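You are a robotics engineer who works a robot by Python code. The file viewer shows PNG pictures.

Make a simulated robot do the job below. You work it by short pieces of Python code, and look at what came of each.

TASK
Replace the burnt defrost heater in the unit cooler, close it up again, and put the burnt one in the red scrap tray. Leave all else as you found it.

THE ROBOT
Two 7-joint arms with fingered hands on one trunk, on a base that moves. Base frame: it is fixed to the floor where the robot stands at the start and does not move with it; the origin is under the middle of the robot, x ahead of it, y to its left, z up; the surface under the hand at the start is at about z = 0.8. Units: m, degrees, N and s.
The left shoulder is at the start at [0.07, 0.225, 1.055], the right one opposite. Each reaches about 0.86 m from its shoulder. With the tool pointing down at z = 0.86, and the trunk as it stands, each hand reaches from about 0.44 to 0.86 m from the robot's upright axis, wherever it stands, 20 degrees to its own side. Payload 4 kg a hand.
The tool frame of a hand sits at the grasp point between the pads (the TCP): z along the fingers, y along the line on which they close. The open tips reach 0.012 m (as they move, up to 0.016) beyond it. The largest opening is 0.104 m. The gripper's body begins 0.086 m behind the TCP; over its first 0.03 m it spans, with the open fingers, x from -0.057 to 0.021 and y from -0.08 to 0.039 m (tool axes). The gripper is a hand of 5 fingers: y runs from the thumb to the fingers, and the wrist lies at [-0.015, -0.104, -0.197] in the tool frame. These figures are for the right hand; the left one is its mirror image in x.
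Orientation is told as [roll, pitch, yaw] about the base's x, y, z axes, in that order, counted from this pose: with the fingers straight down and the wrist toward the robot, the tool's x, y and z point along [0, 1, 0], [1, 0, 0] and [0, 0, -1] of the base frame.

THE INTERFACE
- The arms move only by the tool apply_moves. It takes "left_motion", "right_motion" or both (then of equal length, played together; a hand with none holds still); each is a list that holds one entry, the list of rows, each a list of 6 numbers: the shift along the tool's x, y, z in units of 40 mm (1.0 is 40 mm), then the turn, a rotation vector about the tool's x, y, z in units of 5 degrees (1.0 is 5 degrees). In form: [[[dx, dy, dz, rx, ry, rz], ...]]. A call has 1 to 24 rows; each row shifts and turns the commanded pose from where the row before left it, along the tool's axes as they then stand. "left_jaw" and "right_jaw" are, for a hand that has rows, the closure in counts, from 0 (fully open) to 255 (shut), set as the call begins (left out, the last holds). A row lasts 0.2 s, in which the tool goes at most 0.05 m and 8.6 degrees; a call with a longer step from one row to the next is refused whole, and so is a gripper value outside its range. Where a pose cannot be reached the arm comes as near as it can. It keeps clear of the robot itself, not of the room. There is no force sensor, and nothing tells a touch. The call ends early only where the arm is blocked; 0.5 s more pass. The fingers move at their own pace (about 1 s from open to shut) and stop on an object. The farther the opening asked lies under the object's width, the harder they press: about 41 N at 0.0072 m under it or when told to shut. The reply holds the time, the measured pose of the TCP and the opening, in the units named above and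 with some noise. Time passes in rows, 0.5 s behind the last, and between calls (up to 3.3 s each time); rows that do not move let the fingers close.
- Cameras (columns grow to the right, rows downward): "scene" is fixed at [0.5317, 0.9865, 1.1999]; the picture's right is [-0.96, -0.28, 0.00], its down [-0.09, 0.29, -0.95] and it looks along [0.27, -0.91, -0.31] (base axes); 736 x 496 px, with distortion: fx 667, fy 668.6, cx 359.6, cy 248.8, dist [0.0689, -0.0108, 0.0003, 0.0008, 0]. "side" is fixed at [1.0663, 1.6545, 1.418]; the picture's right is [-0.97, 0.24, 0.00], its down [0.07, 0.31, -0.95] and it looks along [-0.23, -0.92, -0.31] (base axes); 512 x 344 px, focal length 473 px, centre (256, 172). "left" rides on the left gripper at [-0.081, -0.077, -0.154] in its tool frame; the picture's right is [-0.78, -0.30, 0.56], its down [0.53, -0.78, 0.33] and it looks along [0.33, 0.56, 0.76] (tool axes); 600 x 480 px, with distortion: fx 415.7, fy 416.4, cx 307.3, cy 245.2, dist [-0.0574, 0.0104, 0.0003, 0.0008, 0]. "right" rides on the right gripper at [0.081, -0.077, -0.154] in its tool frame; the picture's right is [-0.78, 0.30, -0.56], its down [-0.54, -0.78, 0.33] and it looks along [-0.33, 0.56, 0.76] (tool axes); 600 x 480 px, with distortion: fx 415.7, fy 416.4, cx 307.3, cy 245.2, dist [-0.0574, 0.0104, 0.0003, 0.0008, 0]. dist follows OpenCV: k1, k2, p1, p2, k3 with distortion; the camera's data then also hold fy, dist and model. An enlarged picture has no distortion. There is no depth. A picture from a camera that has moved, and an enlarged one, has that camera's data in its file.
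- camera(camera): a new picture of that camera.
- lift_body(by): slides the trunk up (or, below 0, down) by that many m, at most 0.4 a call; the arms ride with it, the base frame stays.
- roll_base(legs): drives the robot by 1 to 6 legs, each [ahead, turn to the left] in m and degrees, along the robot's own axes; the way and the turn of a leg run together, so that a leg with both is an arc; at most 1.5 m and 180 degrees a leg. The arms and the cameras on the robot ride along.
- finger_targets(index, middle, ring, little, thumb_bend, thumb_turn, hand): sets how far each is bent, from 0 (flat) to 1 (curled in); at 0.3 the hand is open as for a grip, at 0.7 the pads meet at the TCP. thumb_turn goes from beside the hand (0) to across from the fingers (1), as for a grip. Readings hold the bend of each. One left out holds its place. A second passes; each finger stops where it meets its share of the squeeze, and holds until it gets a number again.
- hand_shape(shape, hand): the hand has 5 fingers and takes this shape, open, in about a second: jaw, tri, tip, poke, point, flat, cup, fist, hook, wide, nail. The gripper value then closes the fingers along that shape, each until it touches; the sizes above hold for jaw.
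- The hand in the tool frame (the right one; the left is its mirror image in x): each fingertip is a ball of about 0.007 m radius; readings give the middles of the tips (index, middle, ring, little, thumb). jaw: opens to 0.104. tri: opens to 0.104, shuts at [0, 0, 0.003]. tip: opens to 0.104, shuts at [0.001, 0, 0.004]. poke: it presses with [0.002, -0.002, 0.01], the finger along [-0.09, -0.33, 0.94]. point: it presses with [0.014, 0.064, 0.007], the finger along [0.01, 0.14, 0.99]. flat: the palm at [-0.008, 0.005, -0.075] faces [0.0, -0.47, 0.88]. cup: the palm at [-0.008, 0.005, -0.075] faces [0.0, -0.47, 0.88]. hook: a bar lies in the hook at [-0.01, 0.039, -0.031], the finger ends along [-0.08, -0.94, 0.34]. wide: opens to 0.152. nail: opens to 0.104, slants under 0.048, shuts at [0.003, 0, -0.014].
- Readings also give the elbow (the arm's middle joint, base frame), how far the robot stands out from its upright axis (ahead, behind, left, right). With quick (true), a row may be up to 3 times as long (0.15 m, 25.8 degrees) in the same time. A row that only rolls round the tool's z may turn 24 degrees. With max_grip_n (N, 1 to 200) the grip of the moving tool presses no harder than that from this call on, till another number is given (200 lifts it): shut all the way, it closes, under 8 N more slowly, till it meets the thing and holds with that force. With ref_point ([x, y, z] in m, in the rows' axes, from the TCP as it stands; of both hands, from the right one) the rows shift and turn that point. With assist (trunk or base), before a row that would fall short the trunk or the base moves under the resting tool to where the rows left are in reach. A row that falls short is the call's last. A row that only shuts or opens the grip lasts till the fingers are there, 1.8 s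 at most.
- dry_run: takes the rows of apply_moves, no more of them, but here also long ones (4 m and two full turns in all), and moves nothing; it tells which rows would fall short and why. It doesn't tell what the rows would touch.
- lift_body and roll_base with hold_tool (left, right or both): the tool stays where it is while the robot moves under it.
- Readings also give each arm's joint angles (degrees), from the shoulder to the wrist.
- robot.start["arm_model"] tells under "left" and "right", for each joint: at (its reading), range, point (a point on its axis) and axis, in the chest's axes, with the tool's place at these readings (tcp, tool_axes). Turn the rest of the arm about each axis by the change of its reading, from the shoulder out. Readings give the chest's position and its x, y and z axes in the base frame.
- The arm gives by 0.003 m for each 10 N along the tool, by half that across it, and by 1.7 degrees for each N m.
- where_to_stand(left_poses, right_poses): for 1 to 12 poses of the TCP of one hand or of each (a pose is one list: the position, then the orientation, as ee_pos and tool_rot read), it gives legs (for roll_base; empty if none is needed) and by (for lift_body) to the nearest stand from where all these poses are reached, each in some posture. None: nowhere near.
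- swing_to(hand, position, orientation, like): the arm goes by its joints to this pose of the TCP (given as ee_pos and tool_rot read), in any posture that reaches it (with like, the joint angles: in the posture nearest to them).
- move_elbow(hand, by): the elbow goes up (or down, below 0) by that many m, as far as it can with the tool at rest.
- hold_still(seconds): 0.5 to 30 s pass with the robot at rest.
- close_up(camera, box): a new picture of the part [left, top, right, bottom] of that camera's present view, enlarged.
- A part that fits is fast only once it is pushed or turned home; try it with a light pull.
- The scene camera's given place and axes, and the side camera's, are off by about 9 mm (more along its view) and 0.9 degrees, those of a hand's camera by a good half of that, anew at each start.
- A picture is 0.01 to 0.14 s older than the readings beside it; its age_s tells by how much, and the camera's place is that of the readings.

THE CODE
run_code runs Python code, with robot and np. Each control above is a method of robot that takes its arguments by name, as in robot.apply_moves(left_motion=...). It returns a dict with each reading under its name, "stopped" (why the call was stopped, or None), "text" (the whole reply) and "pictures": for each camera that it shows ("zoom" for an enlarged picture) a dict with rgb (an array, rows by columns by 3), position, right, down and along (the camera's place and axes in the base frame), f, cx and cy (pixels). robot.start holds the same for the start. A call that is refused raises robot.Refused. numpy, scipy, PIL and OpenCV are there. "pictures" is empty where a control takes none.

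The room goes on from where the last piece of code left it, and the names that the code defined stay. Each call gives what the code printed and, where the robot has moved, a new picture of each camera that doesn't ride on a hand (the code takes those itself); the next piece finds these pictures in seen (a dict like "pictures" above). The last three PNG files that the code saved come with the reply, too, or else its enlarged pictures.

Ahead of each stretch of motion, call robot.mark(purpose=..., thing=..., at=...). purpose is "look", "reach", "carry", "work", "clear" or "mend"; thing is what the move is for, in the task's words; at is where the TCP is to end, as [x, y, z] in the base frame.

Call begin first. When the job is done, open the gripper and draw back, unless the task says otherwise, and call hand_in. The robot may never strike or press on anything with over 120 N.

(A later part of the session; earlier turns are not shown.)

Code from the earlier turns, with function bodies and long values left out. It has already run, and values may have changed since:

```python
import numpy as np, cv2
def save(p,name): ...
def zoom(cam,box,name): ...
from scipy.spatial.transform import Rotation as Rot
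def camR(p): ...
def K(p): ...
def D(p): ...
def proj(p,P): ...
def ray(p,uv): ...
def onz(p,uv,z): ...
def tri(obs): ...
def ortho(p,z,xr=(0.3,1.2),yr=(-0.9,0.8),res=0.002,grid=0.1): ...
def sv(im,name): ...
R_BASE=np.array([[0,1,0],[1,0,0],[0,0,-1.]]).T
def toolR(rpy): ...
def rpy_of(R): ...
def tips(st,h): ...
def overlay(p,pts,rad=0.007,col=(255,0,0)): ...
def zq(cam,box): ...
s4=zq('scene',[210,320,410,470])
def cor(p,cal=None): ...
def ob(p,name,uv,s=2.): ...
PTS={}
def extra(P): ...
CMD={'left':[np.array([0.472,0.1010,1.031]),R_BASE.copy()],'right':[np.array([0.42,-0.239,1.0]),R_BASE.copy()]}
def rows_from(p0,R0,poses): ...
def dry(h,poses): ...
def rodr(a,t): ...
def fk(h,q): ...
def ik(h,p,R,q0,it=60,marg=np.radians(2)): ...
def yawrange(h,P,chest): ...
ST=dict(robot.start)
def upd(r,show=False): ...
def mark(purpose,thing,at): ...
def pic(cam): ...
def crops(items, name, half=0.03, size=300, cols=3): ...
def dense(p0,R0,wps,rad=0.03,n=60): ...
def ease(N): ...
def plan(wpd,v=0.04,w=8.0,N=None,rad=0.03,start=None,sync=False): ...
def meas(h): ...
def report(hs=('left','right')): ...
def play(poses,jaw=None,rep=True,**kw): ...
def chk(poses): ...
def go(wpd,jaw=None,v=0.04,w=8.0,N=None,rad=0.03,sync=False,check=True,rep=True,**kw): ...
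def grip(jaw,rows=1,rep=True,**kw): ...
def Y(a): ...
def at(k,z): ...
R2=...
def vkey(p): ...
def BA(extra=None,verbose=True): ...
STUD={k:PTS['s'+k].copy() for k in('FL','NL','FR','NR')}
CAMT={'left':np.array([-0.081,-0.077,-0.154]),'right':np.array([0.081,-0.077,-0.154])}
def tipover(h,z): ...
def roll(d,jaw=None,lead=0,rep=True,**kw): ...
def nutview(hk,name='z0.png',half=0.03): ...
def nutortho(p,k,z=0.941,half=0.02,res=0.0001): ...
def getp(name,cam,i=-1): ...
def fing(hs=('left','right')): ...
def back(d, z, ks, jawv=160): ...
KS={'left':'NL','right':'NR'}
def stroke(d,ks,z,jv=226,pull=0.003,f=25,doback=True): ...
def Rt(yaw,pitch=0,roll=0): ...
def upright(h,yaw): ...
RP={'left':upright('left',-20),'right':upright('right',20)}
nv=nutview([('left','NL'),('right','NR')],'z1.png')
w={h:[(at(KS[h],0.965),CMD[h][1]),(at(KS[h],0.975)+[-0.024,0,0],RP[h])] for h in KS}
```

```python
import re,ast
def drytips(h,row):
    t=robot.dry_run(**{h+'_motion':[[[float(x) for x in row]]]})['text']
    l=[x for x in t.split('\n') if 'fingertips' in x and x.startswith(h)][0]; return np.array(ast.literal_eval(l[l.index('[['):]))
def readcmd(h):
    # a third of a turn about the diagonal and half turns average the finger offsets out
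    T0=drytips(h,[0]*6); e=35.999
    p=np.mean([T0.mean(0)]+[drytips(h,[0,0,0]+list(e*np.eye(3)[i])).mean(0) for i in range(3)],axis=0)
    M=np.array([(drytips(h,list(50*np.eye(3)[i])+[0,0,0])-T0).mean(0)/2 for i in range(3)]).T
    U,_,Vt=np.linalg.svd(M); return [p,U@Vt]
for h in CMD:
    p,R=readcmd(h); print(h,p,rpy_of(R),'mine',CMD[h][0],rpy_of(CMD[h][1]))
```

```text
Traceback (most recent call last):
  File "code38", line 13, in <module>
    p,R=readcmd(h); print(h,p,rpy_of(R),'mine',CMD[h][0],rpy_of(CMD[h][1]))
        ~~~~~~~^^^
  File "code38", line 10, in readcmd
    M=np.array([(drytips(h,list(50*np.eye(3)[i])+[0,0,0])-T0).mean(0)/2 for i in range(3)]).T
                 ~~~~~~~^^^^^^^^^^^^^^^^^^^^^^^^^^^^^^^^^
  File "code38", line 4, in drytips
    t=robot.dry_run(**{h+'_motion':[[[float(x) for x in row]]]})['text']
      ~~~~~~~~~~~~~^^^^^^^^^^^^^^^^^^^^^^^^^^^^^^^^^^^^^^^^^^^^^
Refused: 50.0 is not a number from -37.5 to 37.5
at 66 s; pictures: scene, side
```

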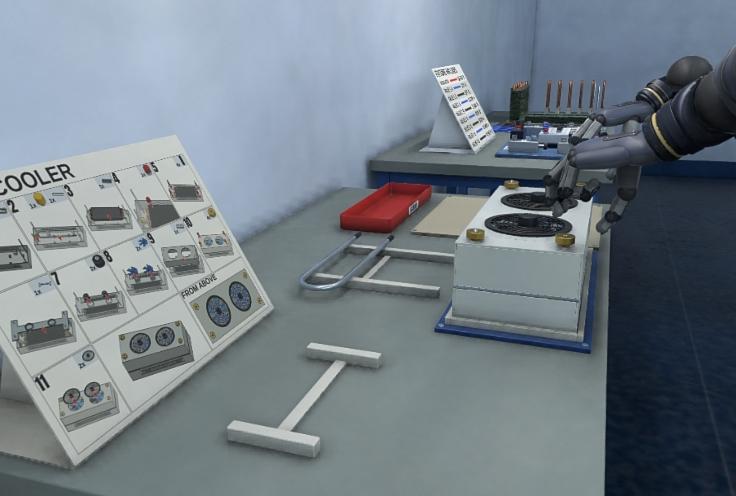

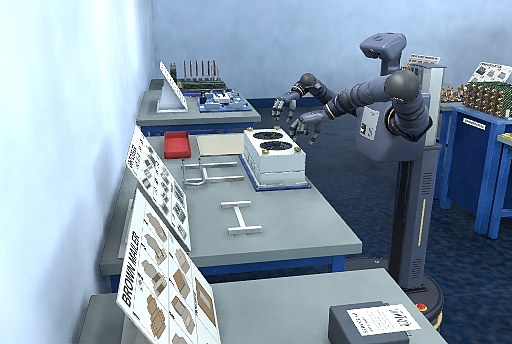

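```python
def readcmd(h):
    T0=drytips(h,[0]*6); e=35.999
    p=np.mean([T0.mean(0)]+[drytips(h,[0,0,0]+list(e*np.eye(3)[i])).mean(0) for i in range(3)],axis=0)
    M=np.array([(drytips(h,list(25*np.eye(3)[i])+[0,0,0])-T0).mean(0) for i in range(3)]).T
    U,_,Vt=np.linalg.svd(M); return [p,U@Vt]
for h in CMD:
    p,R=readcmd(h); print(h,p,rpy_of(R),'mine',CMD[h][0],rpy_of(CMD[h][1]))
```

```text
left [0.5068 0.0678 0.9737] [ -4.6913 -16.378  -19.1527] mine [0.5011 0.0681 0.975 ] [ -5.4691 -19.2628 -19.0712]
right [ 0.4788 -0.288   0.9741] [  5.4444 -19.1992  19.0939] mine [ 0.4779 -0.2886  0.975 ] [  5.4691 -19.2628  19.0712]
at 66 s; pictures: scene, side
```

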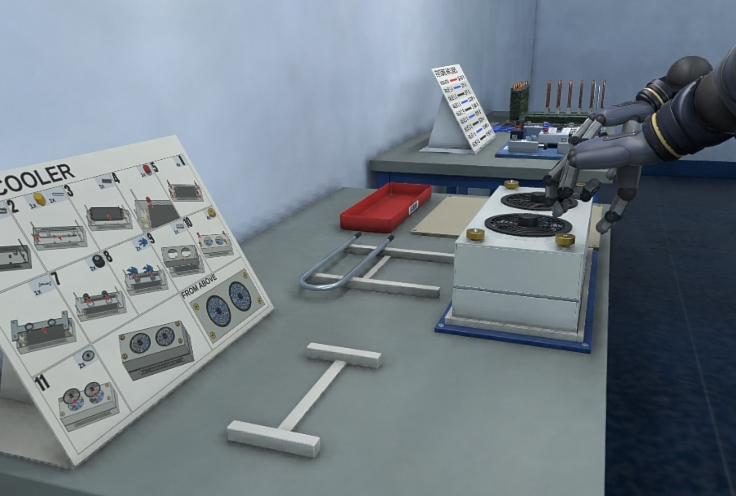

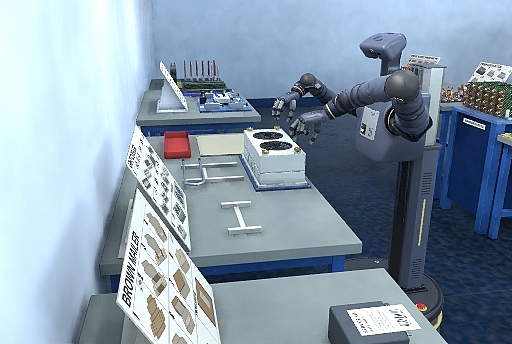

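```python
def sync(hs=('left','right')):
    for h in hs: CMD[h]=readcmd(h)
sync()
upd(robot.hand_shape(shape='poke',hand='left')); upd(robot.hand_shape(shape='poke',hand='right'))
print(ST['left_fingertips'],ST['right_fingertips'],ST['left_bend'],ST['right_bend'])
RP={'left':upright('left',-55),'right':upright('right',60)}
TIP={h:np.array(ST[h+'_fingertips'][0]) for h in CMD}
zoom('scene',[500,140,660,260],'z0.png'); save(pic('left'),'l.png'); save(pic('right'),'r.png')
```

```text
[[-0.0036, 0.0, 0.0027], [0.0095, -0.004, -0.0462], [0.0249, -0.0066, -0.0556], [0.0369, -0.0086, -0.0607], [-0.0061, -0.0037, -0.0408]] [[0.0014, 0.0033, 0.0042], [-0.0087, -0.0035, -0.0429], [-0.0245, -0.0063, -0.0489], [-0.0377, -0.0082, -0.0572], [0.0109, 0.0012, -0.0383]] [0.71, 0.93, 0.95, 0.96, 1.0, 1.0] [0.7, 0.9, 0.91, 0.93, 1.0, 0.93]
at 69 s; pictures: scene, side, z0.png, l.png, r.png
```

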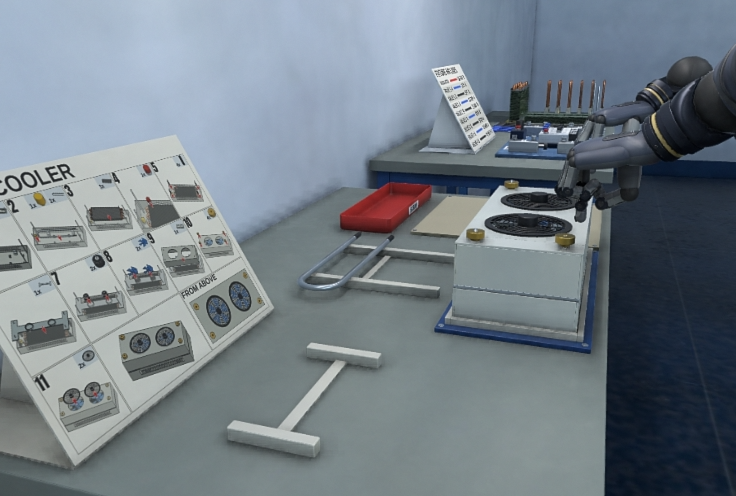

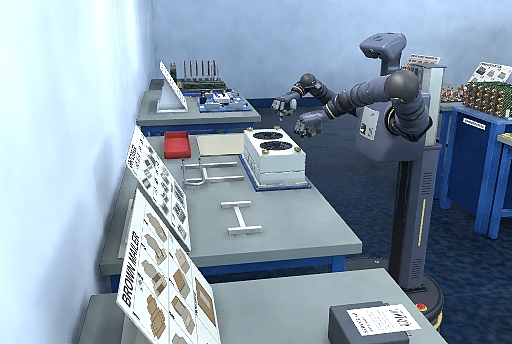

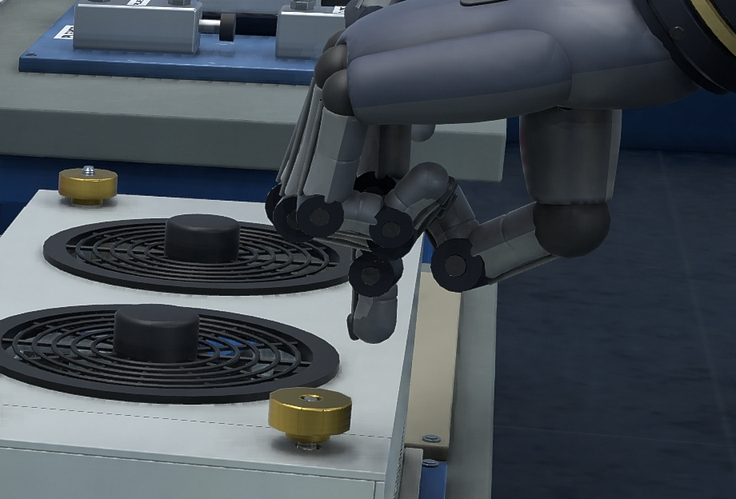

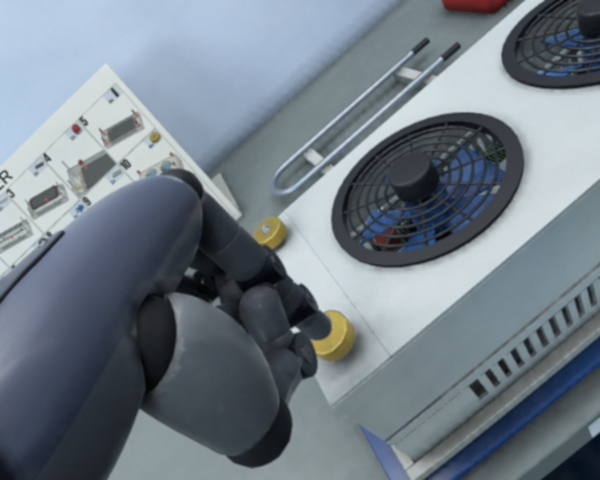

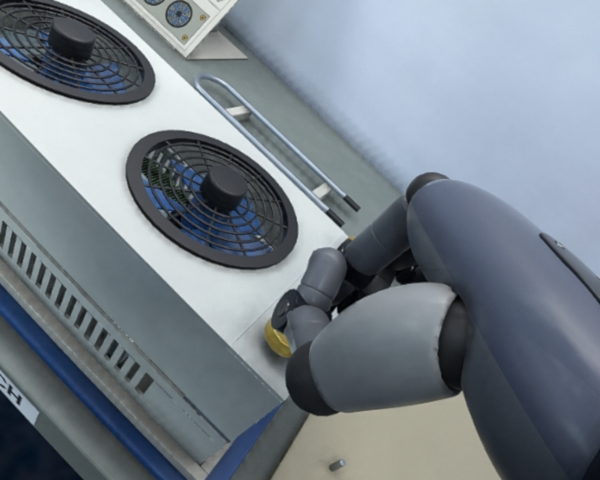

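```python
TIP={'left':np.array([-0.003,0.0005,0.0032]),'right':np.array([0.0026,0.0008,0.0035])}
def upr(h,yaw,fr=0.85):
    R=upright(h,0); rv=Rot.from_matrix(R@R_BASE.T).as_rotvec()*fr
    return Rot.from_euler('z',yaw,degrees=True).as_matrix()@Rot.from_rotvec(rv).as_matrix()@R_BASE
RP={'left':upr('left',-55),'right':upr('right',60)}
def tippose(h,k,ang,r,z):
    P=at(k,z)+r*np.array([np.cos(np.radians(ang)),np.sin(np.radians(ang)),0]); return (P-RP[h]@TIP[h],RP[h])
TOP={'NL':0.9452,'NR':0.9452,'FL':0.941,'FR':0.941}
ANG={'left':150.,'right':210.}
def orbit(ks,nrows,sgn=1,r=0.0165,step=30,rise=0.0012,lead=(),tail=(),dz=-0.004):
    poses={}
    for h,k in ks.items():
        poses[h]=[]
        for i in range(nrows):
            ANG[h]+=sgn*step; rr=lead[i] if i<len(lead) else (tail[i-nrows] if nrows-i<=len(tail) else r)
            poses[h].append(tippose(h,k,ANG[h],rr,max(0.9372,TOP[k]+dz+sgn*rise*(i+1)*step/360)))
    return poses
w={h:[(tippose(h,KS[h],ANG[h],0.025,0.962)[0],RP[h]),tippose(h,KS[h],ANG[h],0.025,TOP[KS[h]]-0.004)] for h in KS}
mark('reach','near thumb nuts',w['left'][-1][0])
go(w,v=0.02,rad=0.01)
mark('work','near thumb nuts',at('NL',0.945))
ps=orbit(KS,24,lead=(0.02,))
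if chk(ps): print(play(ps))
print(ST['left_fingertips'][0],ST['right_fingertips'][0])
cz=crops([('scene',STUD['NL']),('scene',STUD['NR'])],'y',half=0.04)
```

```text
left cmd [0.5053 0.0836 0.9439] [ -4.6 -16.4 -54.3] | err mm [ 0.2  0.5 -0.8] deg [-0.3  0.2 -0. ] gap 0.0001 q [128.3, 60.2, -122.9, 134.9, 87.5, -25.9, 25.8]
right cmd [ 0.4819 -0.304   0.9441] [  4.6 -16.4  59.3] | err mm [ 0.4  1.3 -0.1] deg [ 0.1 -0.1 -0. ] gap 0.0 q [140.5, 99.3, -126.4, 119.9, 126.1, -64.4, -38.6]
left cmd [0.5127 0.0793 0.9463] [ -4.6 -16.4 -54.3] | err mm [-0.9  0.6 -0.2] deg [-0. -0.  0.] gap 0.0001 q [128.9, 58.2, -123.2, 133.3, 89.1, -25.4, 25.3]
right cmd [ 0.4892 -0.2998  0.9465] [  4.6 -16.4  59.3] | err mm [-0.1  0.6  0.1] deg [ 0.1 -0.1 -0.1] gap 0.0 q [135.1, 96.8, -122.3, 119.1, 127.6, -62.3, -39.2]
True
[-0.0029, -0.0016, 0.0032] [0.0023, -0.0022, 0.0023]
scene pred [372.2 253.3] mm/px 0.233
scene pred [372.5 253. ] mm/px 0.318
at 76 s; pictures: scene, side, y0.png, y1.png
```

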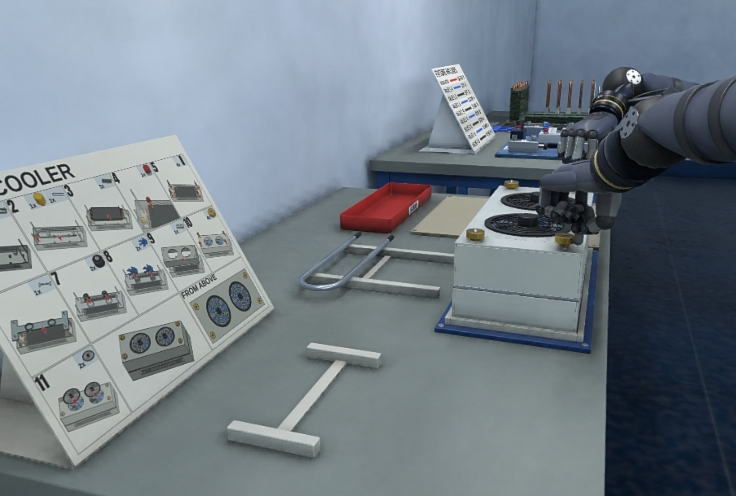

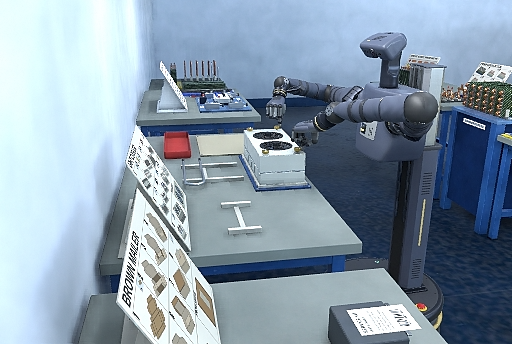

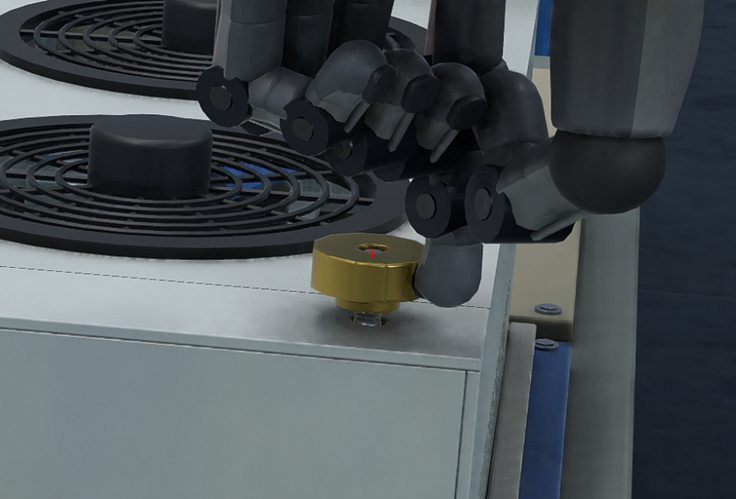

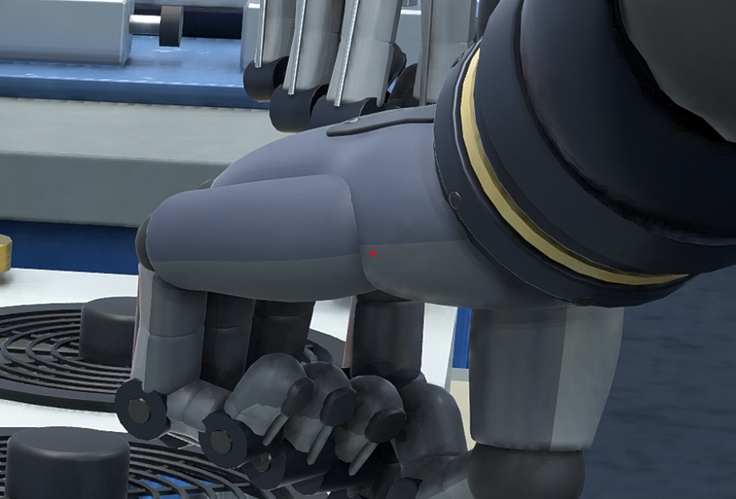

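```python
TOP['NL']=0.9458; TOP['NR']=0.9458
ps=orbit(KS,24,r=0.013)
if chk(ps): print(play(ps))
print(ST['left_fingertips'][0],ST['right_fingertips'][0])
cz=crops([('scene',STUD['NL']),('side',STUD['NR']),('right',STUD['NR'])],'y',half=0.04)
```

```text
left cmd [0.5157 0.0776 0.9469] [ -4.6 -16.4 -54.3] | err mm [-0.7 -0.3  0.9] deg [-0.1  0.1 -0.1] gap 0.0001 q [129.2, 57.5, -123.5, 132.7, 89.5, -25.0, 25.1]
right cmd [ 0.4922 -0.298   0.9471] [  4.6 -16.4  59.3] | err mm [-1.8 -1.1 -0. ] deg [ 0.2 -0.1 -0. ] gap 0.0 q [131.1, 95.7, -118.9, 118.9, 128.3, -61.3, -39.6]
True
[-0.0028, -0.0048, 0.0008] [0.0036, -0.0039, 0.0011]
scene pred [372.2 253.3] mm/px 0.233
side pred [257.7 175.3] mm/px 0.744
right pred [300.3 237.9] mm/px 0.168
at 82 s; pictures: scene, side, y0.png, y1.png, y2.png
```

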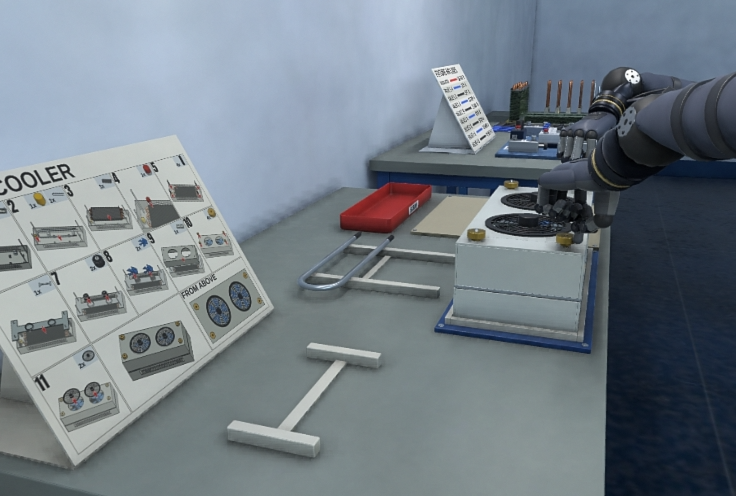

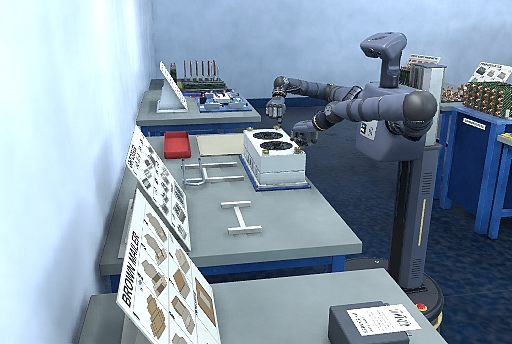

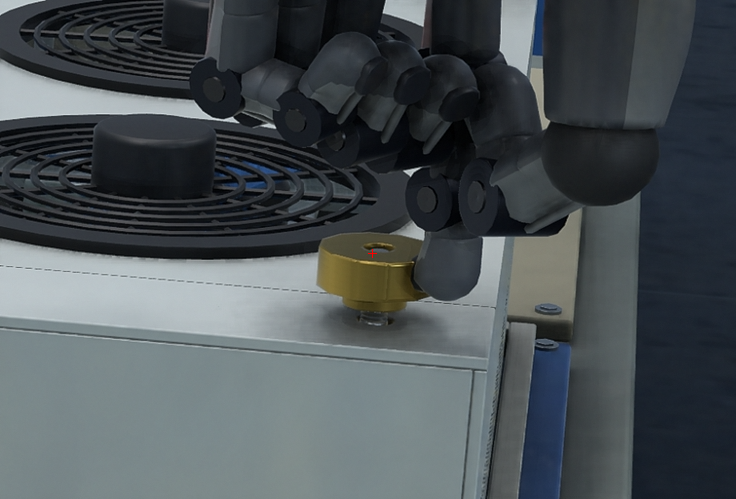

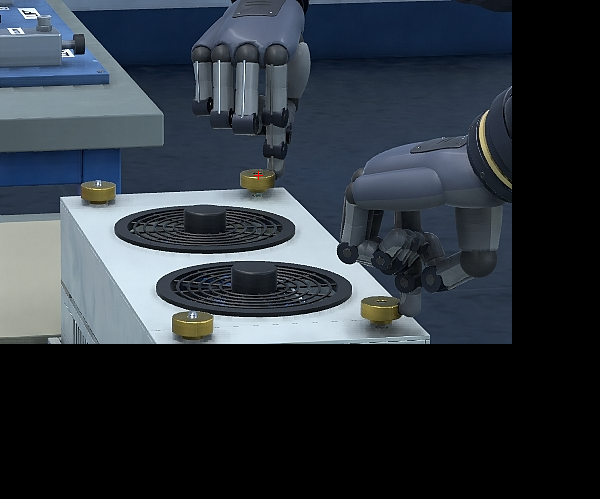

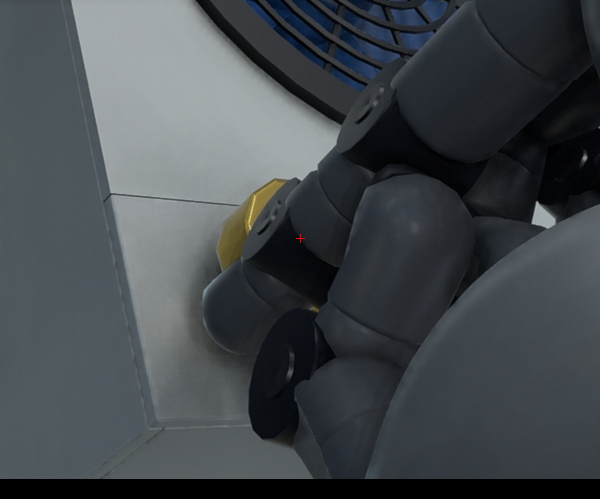

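```python
mark('reach','near thumb nuts',at('NL',0.9465))
w={h:[tippose(h,KS[h],ANG[h],0.022,0.950),(at(KS[h],0.972),Y(a))] for h,a in(('left',-55),('right',60))}
go(w,v=0.02,rad=0.01)
upd(robot.hand_shape(shape='tri',hand='left')); upd(robot.hand_shape(shape='tri',hand='right'))
YAW={'left':-55.,'right':60.}
cz=crops([('left',at('NL',0.9457)),('right',at('NR',0.9457)),('scene',at('NL',0.9457))],'y',half=0.04)
```

```text
left cmd [0.5251 0.0681 0.972 ] [  0.   0. -55.] | err mm [ 0.1 -0.5 -0.2] deg [ 0.2 -0.1 -0. ] gap 0.0001 q [133.4, 43.3, -117.5, 122.4, 106.5, -43.1, 19.5]
right cmd [ 0.5019 -0.2886  0.972 ] [ 0.  0. 60.] | err mm [-0.3 -0.2  0.1] deg [-0.  -0.  -0.1] gap 0.0 q [132.4, 82.8, -113.4, 118.7, 118.4, -69.9, -24.3]
left pred [300.3 238. ] mm/px 0.168
right pred [302.2 238.4] mm/px 0.169
scene pred [372.9 252.2] mm/px 0.233
at 86 s; pictures: scene, side, y0.png, y1.png, y2.png
```

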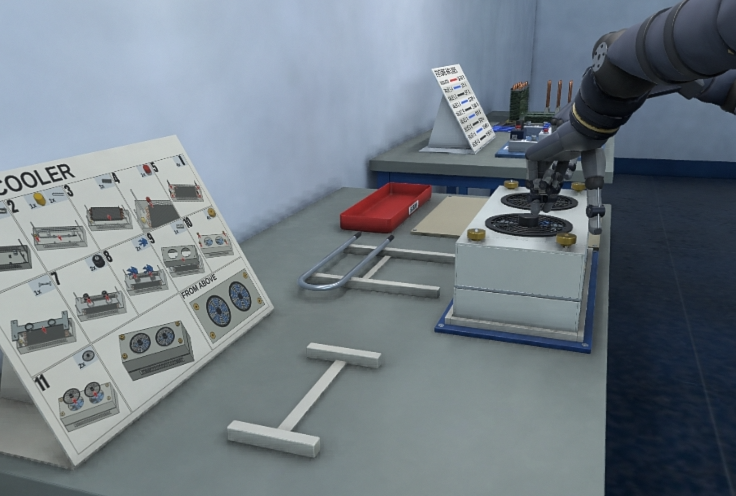

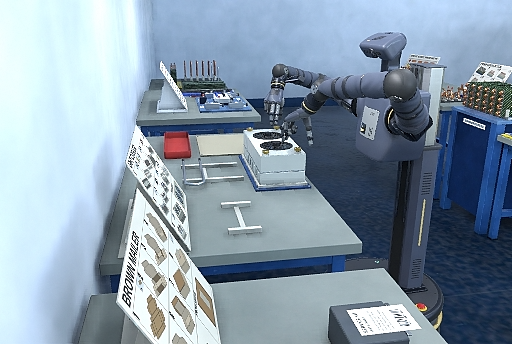

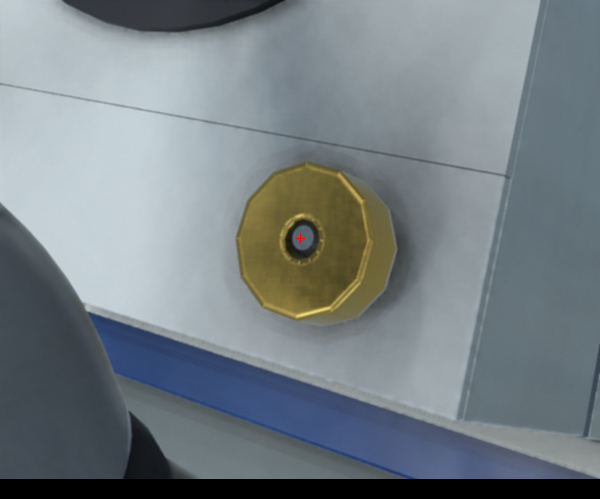

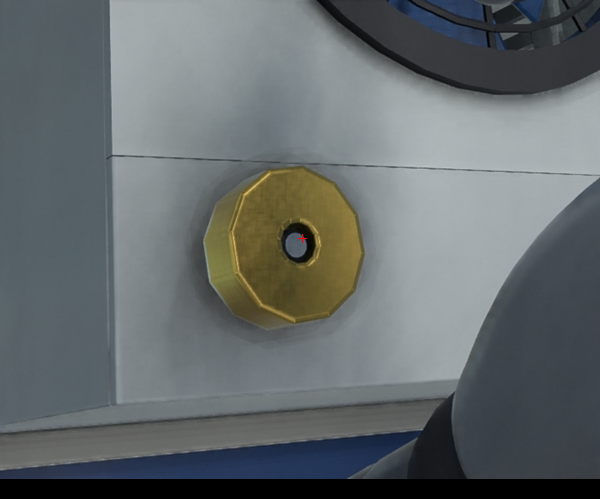

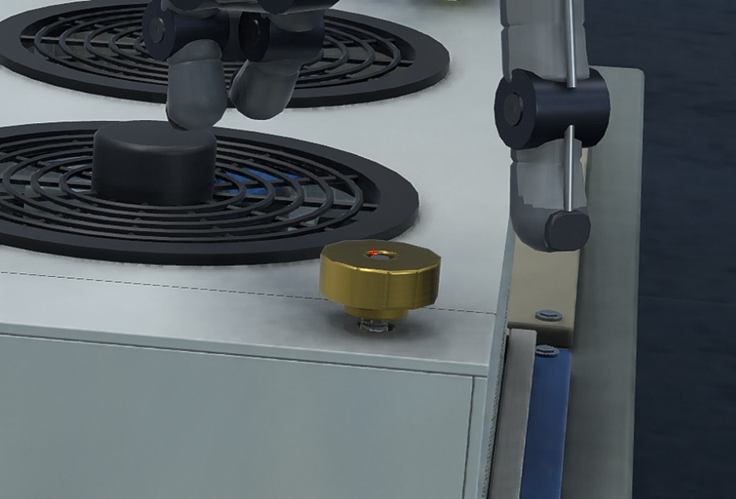

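```python
STUD['NL'][:2]=[0.5243,0.0682]; STUD['NR'][:2]=[0.5015,-0.2888]
go({h:[(at(KS[h],0.960),Y(YAW[h])),(at(KS[h],0.9462),Y(YAW[h]))] for h in KS},jaw={'left':150,'right':150},v=0.008)
mark('work','near thumb nuts',at('NL',0.951))
play({h:[tuple(CMD[h]),(at(KS[h],0.9485),Y(YAW[h])),(at(KS[h],0.951),Y(YAW[h]))] for h in KS},{'left':224,'right':224},max_grip_n=20); fing()
nv2=nutview([('left','NL'),('right','NR')],'z1.png')
cz=crops([('scene',at('NL',0.9457))],'y',half=0.04)
```

```text
left cmd [0.5243 0.0682 0.9462] [  0.   0. -55.] | err mm [ 0.3 -0.7  0. ] deg [ 0.1 -0.  -0. ] gap 0.0395 q [132.3, 42.7, -120.8, 124.4, 101.4, -39.3, 22.7]
right cmd [ 0.5015 -0.2888  0.9462] [ 0.  0. 60.] | err mm [ 0.  -1.6  1.1] deg [ 0.1 -0.   0.1] gap 0.0435 q [129.5, 84.3, -114.6, 120.3, 116.1, -66.9, -25.5]
left cmd [0.5243 0.0682 0.951 ] [  0.   0. -55.] | err mm [-0.2  0.3 -0.8] deg [ 0.1 -0.  -0. ] gap 0.0203 q [132.5, 43.1, -120.3, 124.1, 102.5, -40.0, 21.9]
right cmd [ 0.5015 -0.2888  0.951 ] [ 0.  0. 60.] | err mm [ 0.  -0.1 -0.5] deg [ 0.1 -0.   0.1] gap 0.0187 q [129.8, 84.0, -114.0, 120.0, 116.5, -67.5, -25.2]
left [0.64, 0.63, 1.0, 1.0, 0.63, 1.0] [[-9.1, 15.9, 3.3], [8.9, 17.2, 2.6], [0.2, -15.0, 1.8]]
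right [0.64, 0.64, 1.0, 1.0, 0.62, 1.0] [[9.1, 13.9, 4.4], [-9.2, 15.7, 3.4], [1.2, -17.0, 1.8]]
scene pred [370.7 252.5] mm/px 0.233
at 91 s; pictures: scene, side, z1.png, y0.png
```

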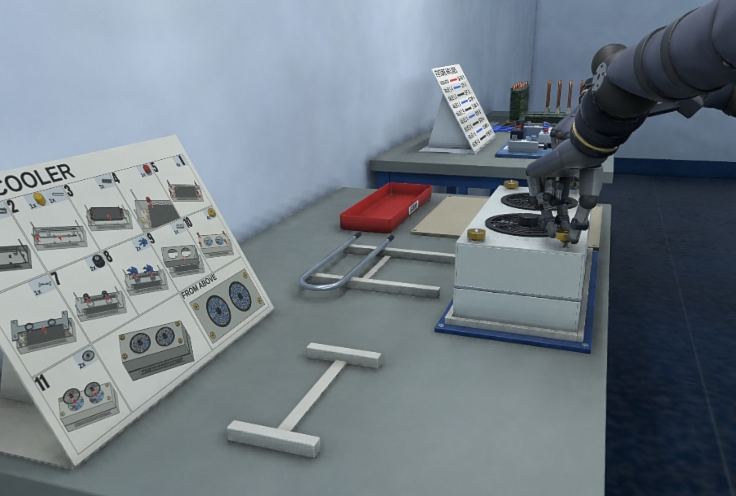

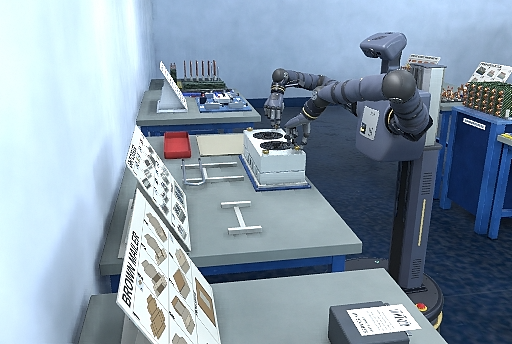

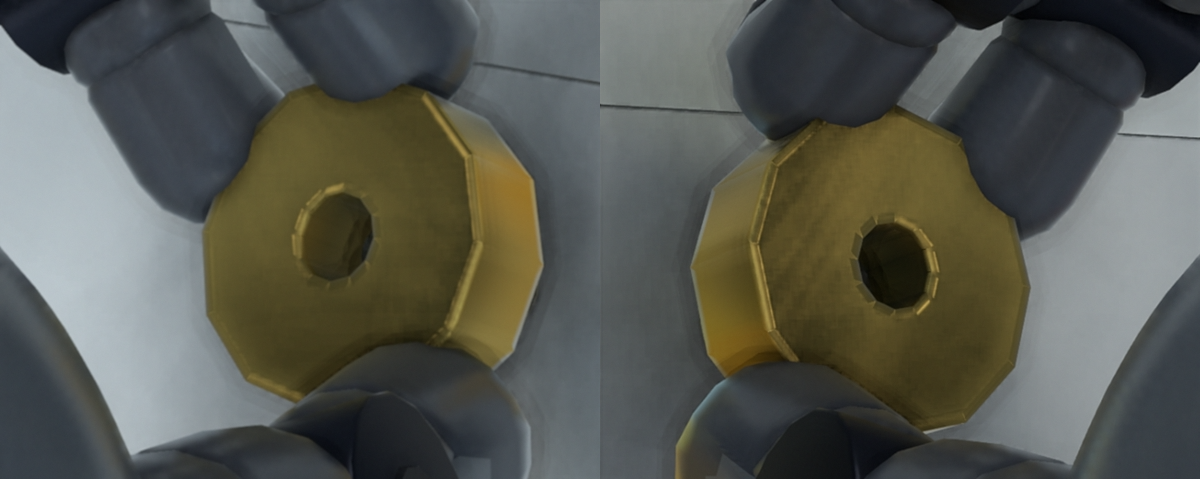

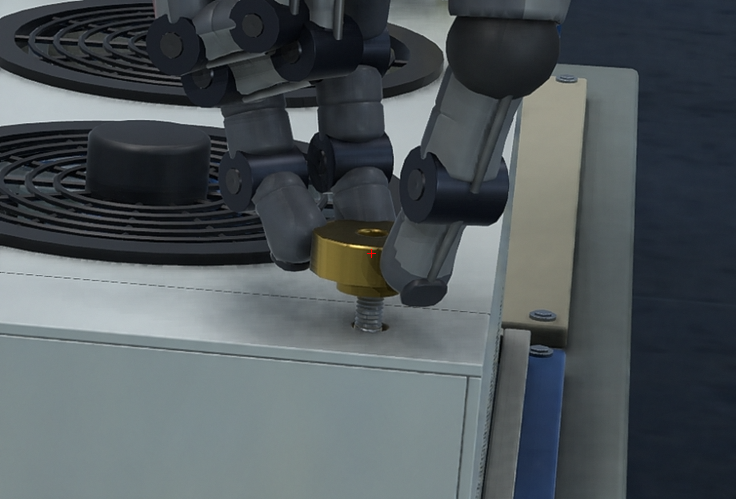

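```python
S=cor(pic('scene')); Dd=cor(pic('side'))
zt=zq('side',[90,170,380,300]); save(zt,'z1.png')
print('rail top',onz(cor(s4),[[370,76],[608,111],[597,130],[357,93],[113,334],[400,391],[383,418],[90,357]],PTS['Hfr'][2]))
print('rail foot?',[ (z,onz(cor(s4),[[383,459],[597,163],[92,400]],z)) for z in (0.80,0.802)])
sv(np.vstack([ortho(S,0.8,(0.4,1.1),(-0.85,0.65),0.0015),ortho(Dd,0.8,(0.4,1.1),(-0.85,0.65),0.0015)]),'o1.png')
```

```text
rail top [[0.838  0.2136 0.8148]
 [0.7393 0.2187 0.8148]
 [0.7392 0.2353 0.8148]
 [0.8375 0.2294 0.8148]
 [0.8501 0.4136 0.8148]
 [0.7519 0.4193 0.8148]
 [0.7519 0.434  0.8148]
 [0.851  0.4275 0.8148]]
rail foot? [(0.8, array([[0.7527, 0.4331, 0.8   ],
       [0.7397, 0.2334, 0.8   ],
       [0.8509, 0.4284, 0.8   ]])), (0.802, array([[0.7517, 0.4358, 0.802 ],
       [0.7387, 0.2371, 0.802 ],
       [0.8494, 0.4311, 0.802 ]]))]
at 91 s; pictures: z1.png, o1.png
```

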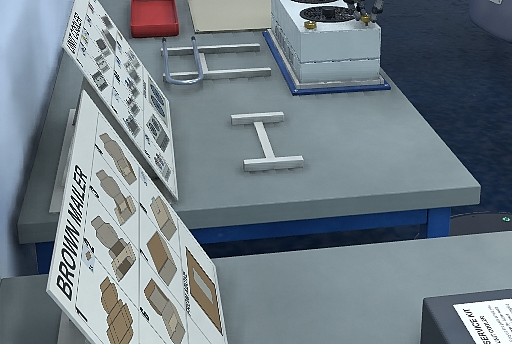

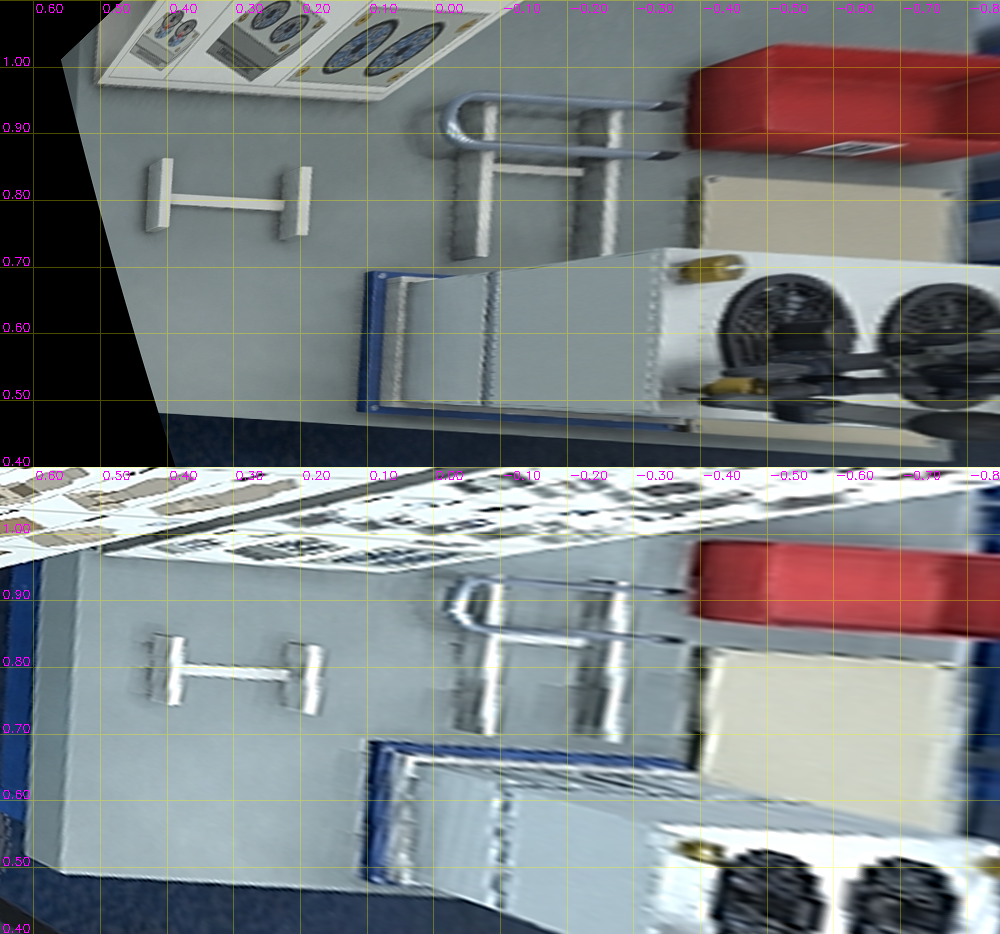

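```python
print('pegs',onz(cor(R2),[[197,222],[227,178],[253,140],[275,108]],0.806))
PARK={'NL':np.array([0.785,0.09,0.800]),'FL':np.array([0.742,0.095,0.800]),'NR':np.array([0.486,-0.50,0.806]),'FR':np.array([0.490,-0.435,0.806])}
def up(P,dz): return np.array(P,float)+[0,0,dz]
HN=0.0140
wl=[(at('NL',0.985),Y(-55),0.015),([PARK['NL'][0],PARK['NL'][1],0.985],Y(-65),0.05),(up(PARK['NL'],0.04),Y(-65),0),(up(PARK['NL'],HN),Y(-65))]
wr=[(at('NR',0.985),Y(60),0.015),([PARK['NR'][0],PARK['NR'][1],0.985],Y(65),0.06),(up(PARK['NR'],0.04),Y(65),0),(up(PARK['NR'],HN),Y(65))]
mark('carry','near thumb nuts',up(PARK['NL'],HN))
go({'left':wl,'right':wr},v=[0.012,0.045,0.04,0.012],sync=True); fing()
save(pic('left'),'l.png'); save(pic('right'),'r.png')
cz=crops([('scene',up(PARK['NL'],0.006))],'y',half=0.05)
```

```text
pegs [[ 0.5491 -0.404   0.806 ]
 [ 0.5453 -0.4634  0.806 ]
 [ 0.5415 -0.5245  0.806 ]
 [ 0.5377 -0.5854  0.806 ]]
left cmd [0.785 0.09  0.814] [  0.   0. -65.] | err mm [-0.7  0.1  0.3] deg [-0.  -0.1  0. ] gap 0.0198 q [92.1, 20.3, -104.7, 50.4, 127.1, -52.2, -47.2]
right cmd [ 0.486 -0.5    0.82 ] [ 0.  0. 65.] | err mm [-0.4 -0.2  0.5] deg [-0.1 -0.2 -0.1] gap 0.0181 q [119.4, 96.6, -121.9, 90.6, 122.3, -75.7, -75.3]
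left [0.63, 0.64, 1.0, 1.0, 0.63, 1.0] [[-9.3, 16.4, 3.7], [9.7, 16.8, 2.4], [0.2, -15.0, 1.8]]
right [0.66, 0.64, 1.0, 1.0, 0.62, 1.0] [[7.9, 15.1, 3.0], [-7.6, 16.1, 4.2], [0.3, -17.3, 2.4]]
scene pred [371.4 252.1] mm/px 0.244
at 94 s; pictures: scene, side, l.png, r.png, y0.png
```

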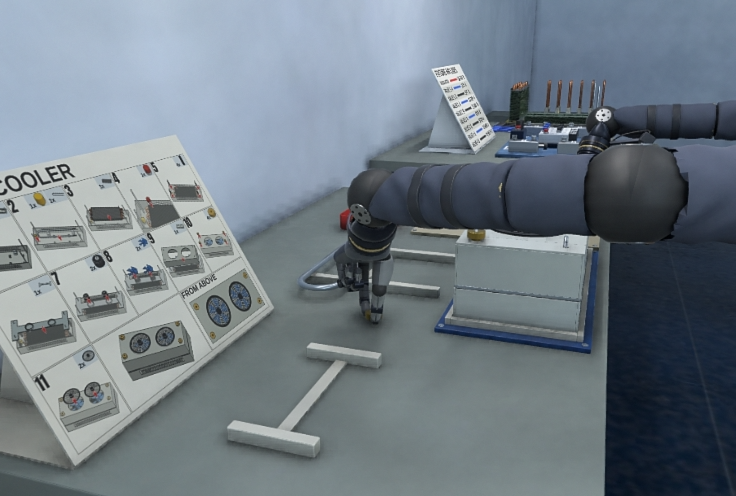

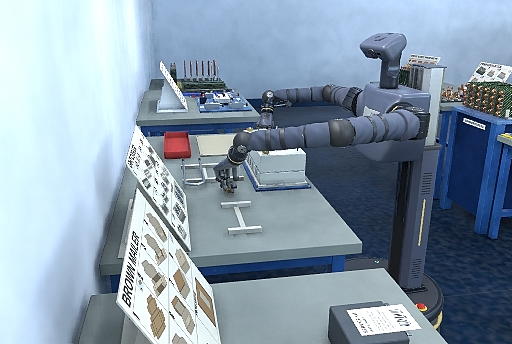

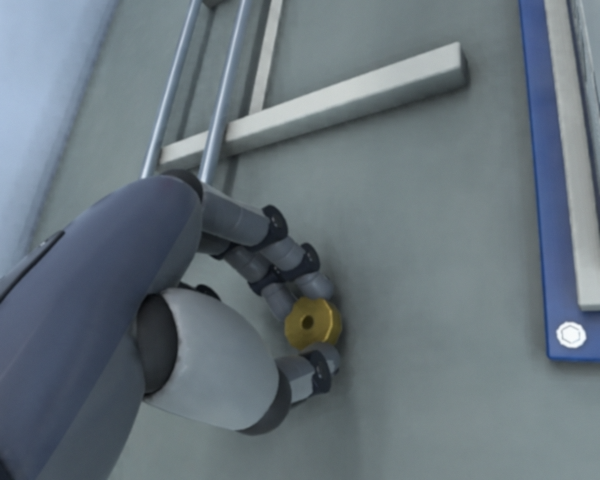

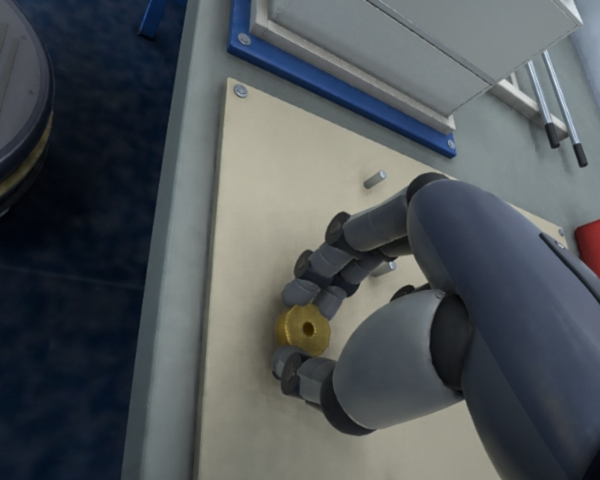

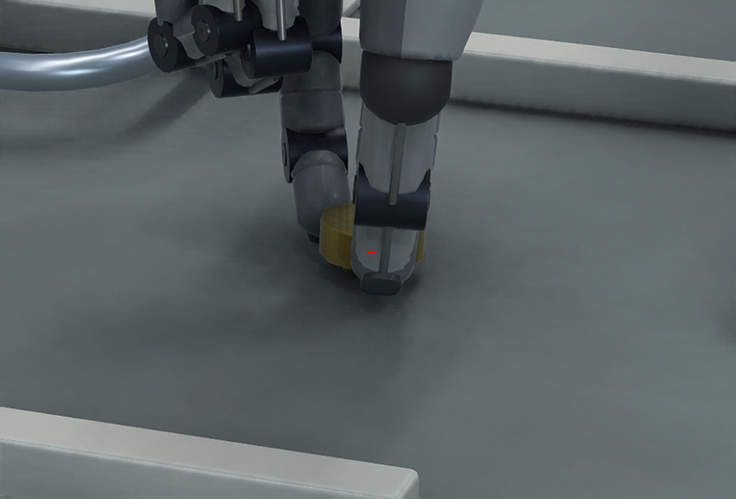

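```python
KS={'left':'FL','right':'FR'}
mark('clear','near thumb nuts',up(PARK['NL'],0.04))
grip({'left':150,'right':150},rep=False)
wl=[(up(PARK['NL'],0.05),Y(-65),0),([0.76,0.10,0.985],Y(-85),0.04),(at('FL',0.975),Y(-150))]
wr=[(up(PARK['NR'],0.05),Y(65),0),([0.52,-0.44,0.985],Y(15),0.04),(at('FR',0.975),Y(-60))]
ps=plan({'left':wl,'right':wr},v=[0.025,0.045,0.04],sync=True)
test={'left':ps['left'][::3]+[(at('FL',0.943),Y(a)) for a in (-150,-180,-130,-80,-30,20,70,106)],'right':ps['right'][::3]+[(at('FR',0.943),Y(a)) for a in (-60,-106,-56,-6,44,94,144,180)]}
print(len(ps['left']),chk(test))
mark('reach','far thumb nuts',at('FL',0.975))
if chk(ps): play(ps)
YAW={'left':-150.,'right':-60.}
cz=crops([('left',STUD['FL']),('right',STUD['FR']),('scene',STUD['FL']),('scene',up(PARK['NL'],0.013))],'y',half=0.04)
```

```text
19 True
left cmd [0.6446 0.0608 0.975 ] [   0.    0. -150.] | err mm [-1.1 -0.1 -0.6] deg [ 0.1 -0.2  0.1] gap 0.043 q [102.4, 10.0, -92.4, 45.4, 134.8, -111.0, -104.8]
right cmd [ 0.6217 -0.2956  0.975 ] [  0.   0. -60.] | err mm [ 1.8  0.  -0.8] deg [0.1 0.2 0.1] gap 0.0424 q [119.6, 48.3, -106.9, 106.7, 75.9, -105.1, 110.8]
left pred [300.2 237.8] mm/px 0.169
right pred [304.4 238. ] mm/px 0.169
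scene pred [370.7 251.6] mm/px 0.237
scene pred [371.3 252.9] mm/px 0.247
at 100 s; pictures: scene, side, y0.png, y1.png
```

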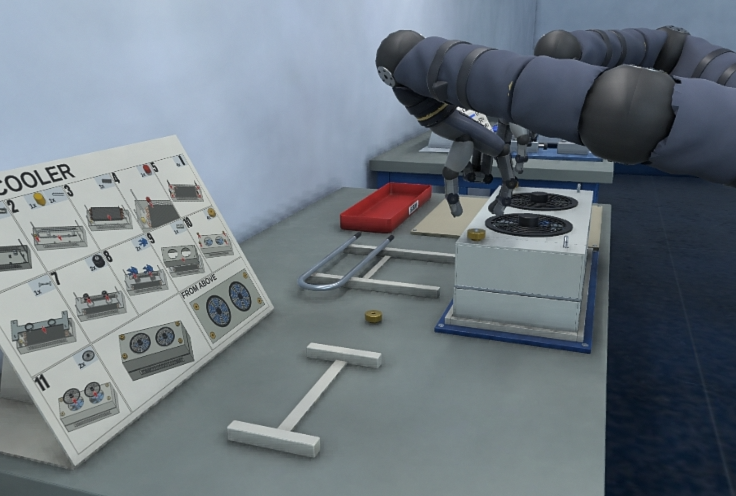

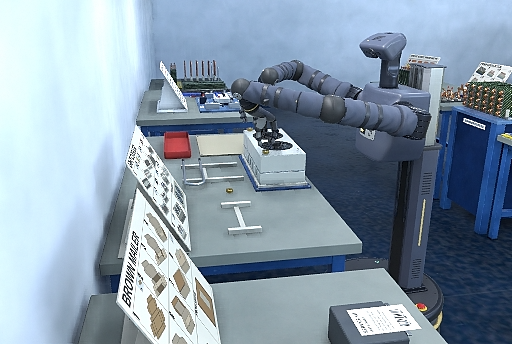

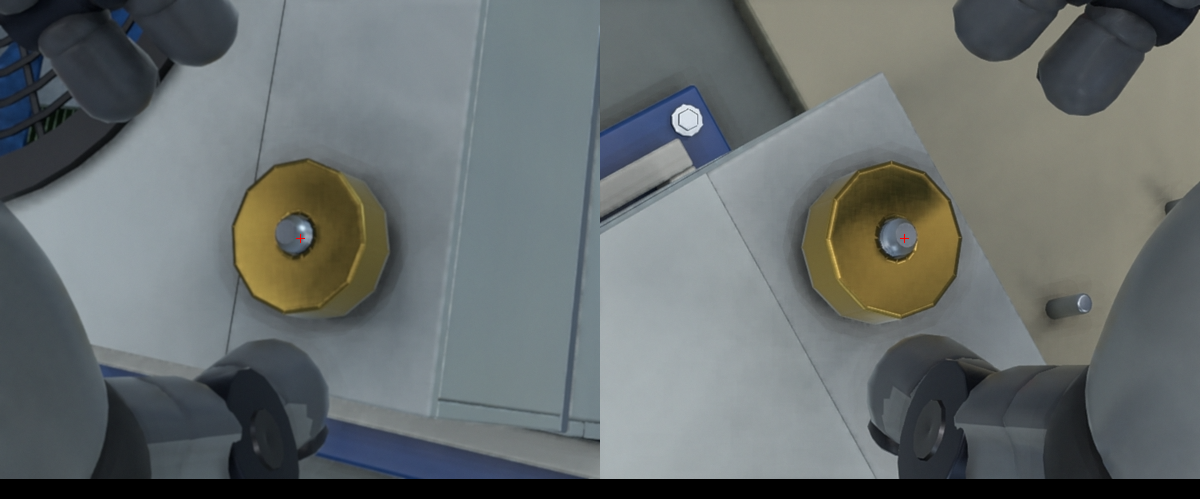

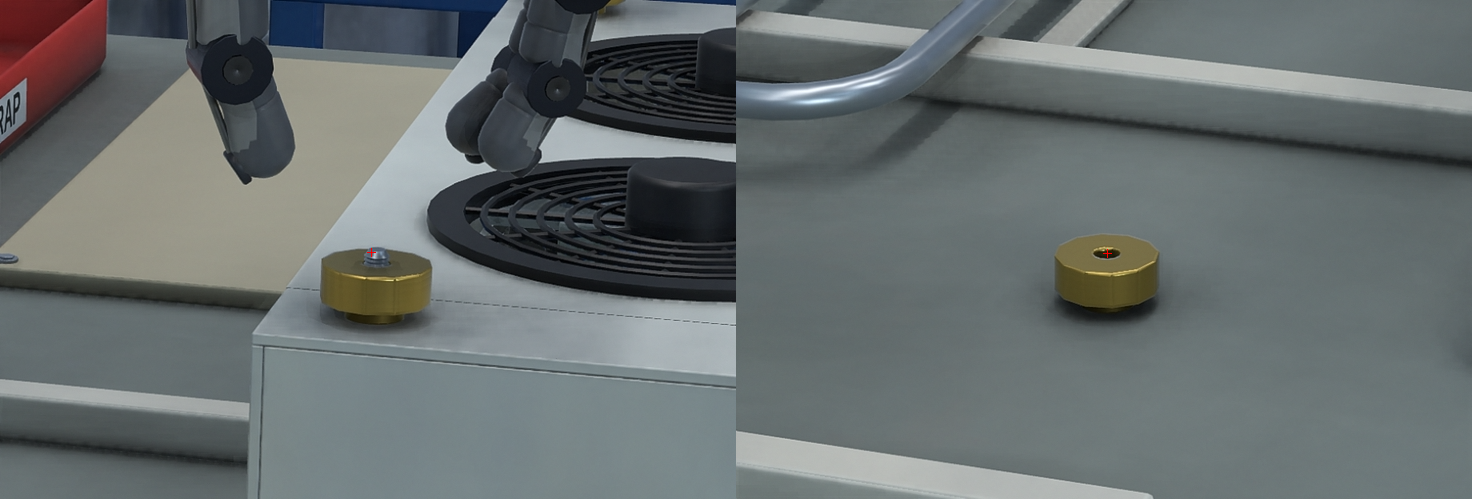

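```python
print(onz(cor(cz[0]),[289,235],0.944),onz(cor(cz[1]),[305,237],0.944))
STUD['FL'][:2]=0.5*(onz(cor(cz[0]),[289,235],0.944)[0][:2]+np.array([0.6432,0.0608]))
ZN=0.9415
go({h:[(at(KS[h],ZN),Y(YAW[h]))] for h in KS},v=0.015,rep=False)
mark('work','far thumb nuts',at('FL',ZN))
nv0=nutview([('left','FL'),('right','FR')],'z0.png')
stroke({'left':256,'right':240},KS,ZN,jv=230,pull=0,doback=False)
nv2=nutview([('left','FL'),('right','FR')],'z1.png')
```

```text
[[0.6443 0.0587 0.944 ]] [[ 0.6218 -0.2957  0.944 ]]
left cmd [0.6437 0.0598 0.9415] [  0.   0. 106.] | err mm [-1.1 -0.3  0.2] deg [ 0.5  0.2 -0.3] gap 0.0146 q [114.2, -2.5, -117.1, 60.7, 112.1, -114.9, 158.0]
right cmd [ 0.6217 -0.2956  0.9415] [  0.   0. 180.] | err mm [-0.5 -1.9  0.7] deg [ 0.7  0.2 -0. ] gap 0.016 q [117.1, 28.7, -131.3, 59.5, 137.7, -115.4, -159.0]
left [0.64, 0.65, 1.0, 1.0, 0.62, 1.0] [[-9.4, 14.8, 4.2], [7.4, 12.7, 3.9], [-0.3, -16.6, 1.8]]
right [0.66, 0.65, 1.0, 1.0, 0.61, 1.0] [[8.0, 13.4, 3.1], [-8.1, 14.3, 2.3], [0.4, -17.7, 1.4]]
at 105 s; pictures: scene, side, z0.png, z1.png
```

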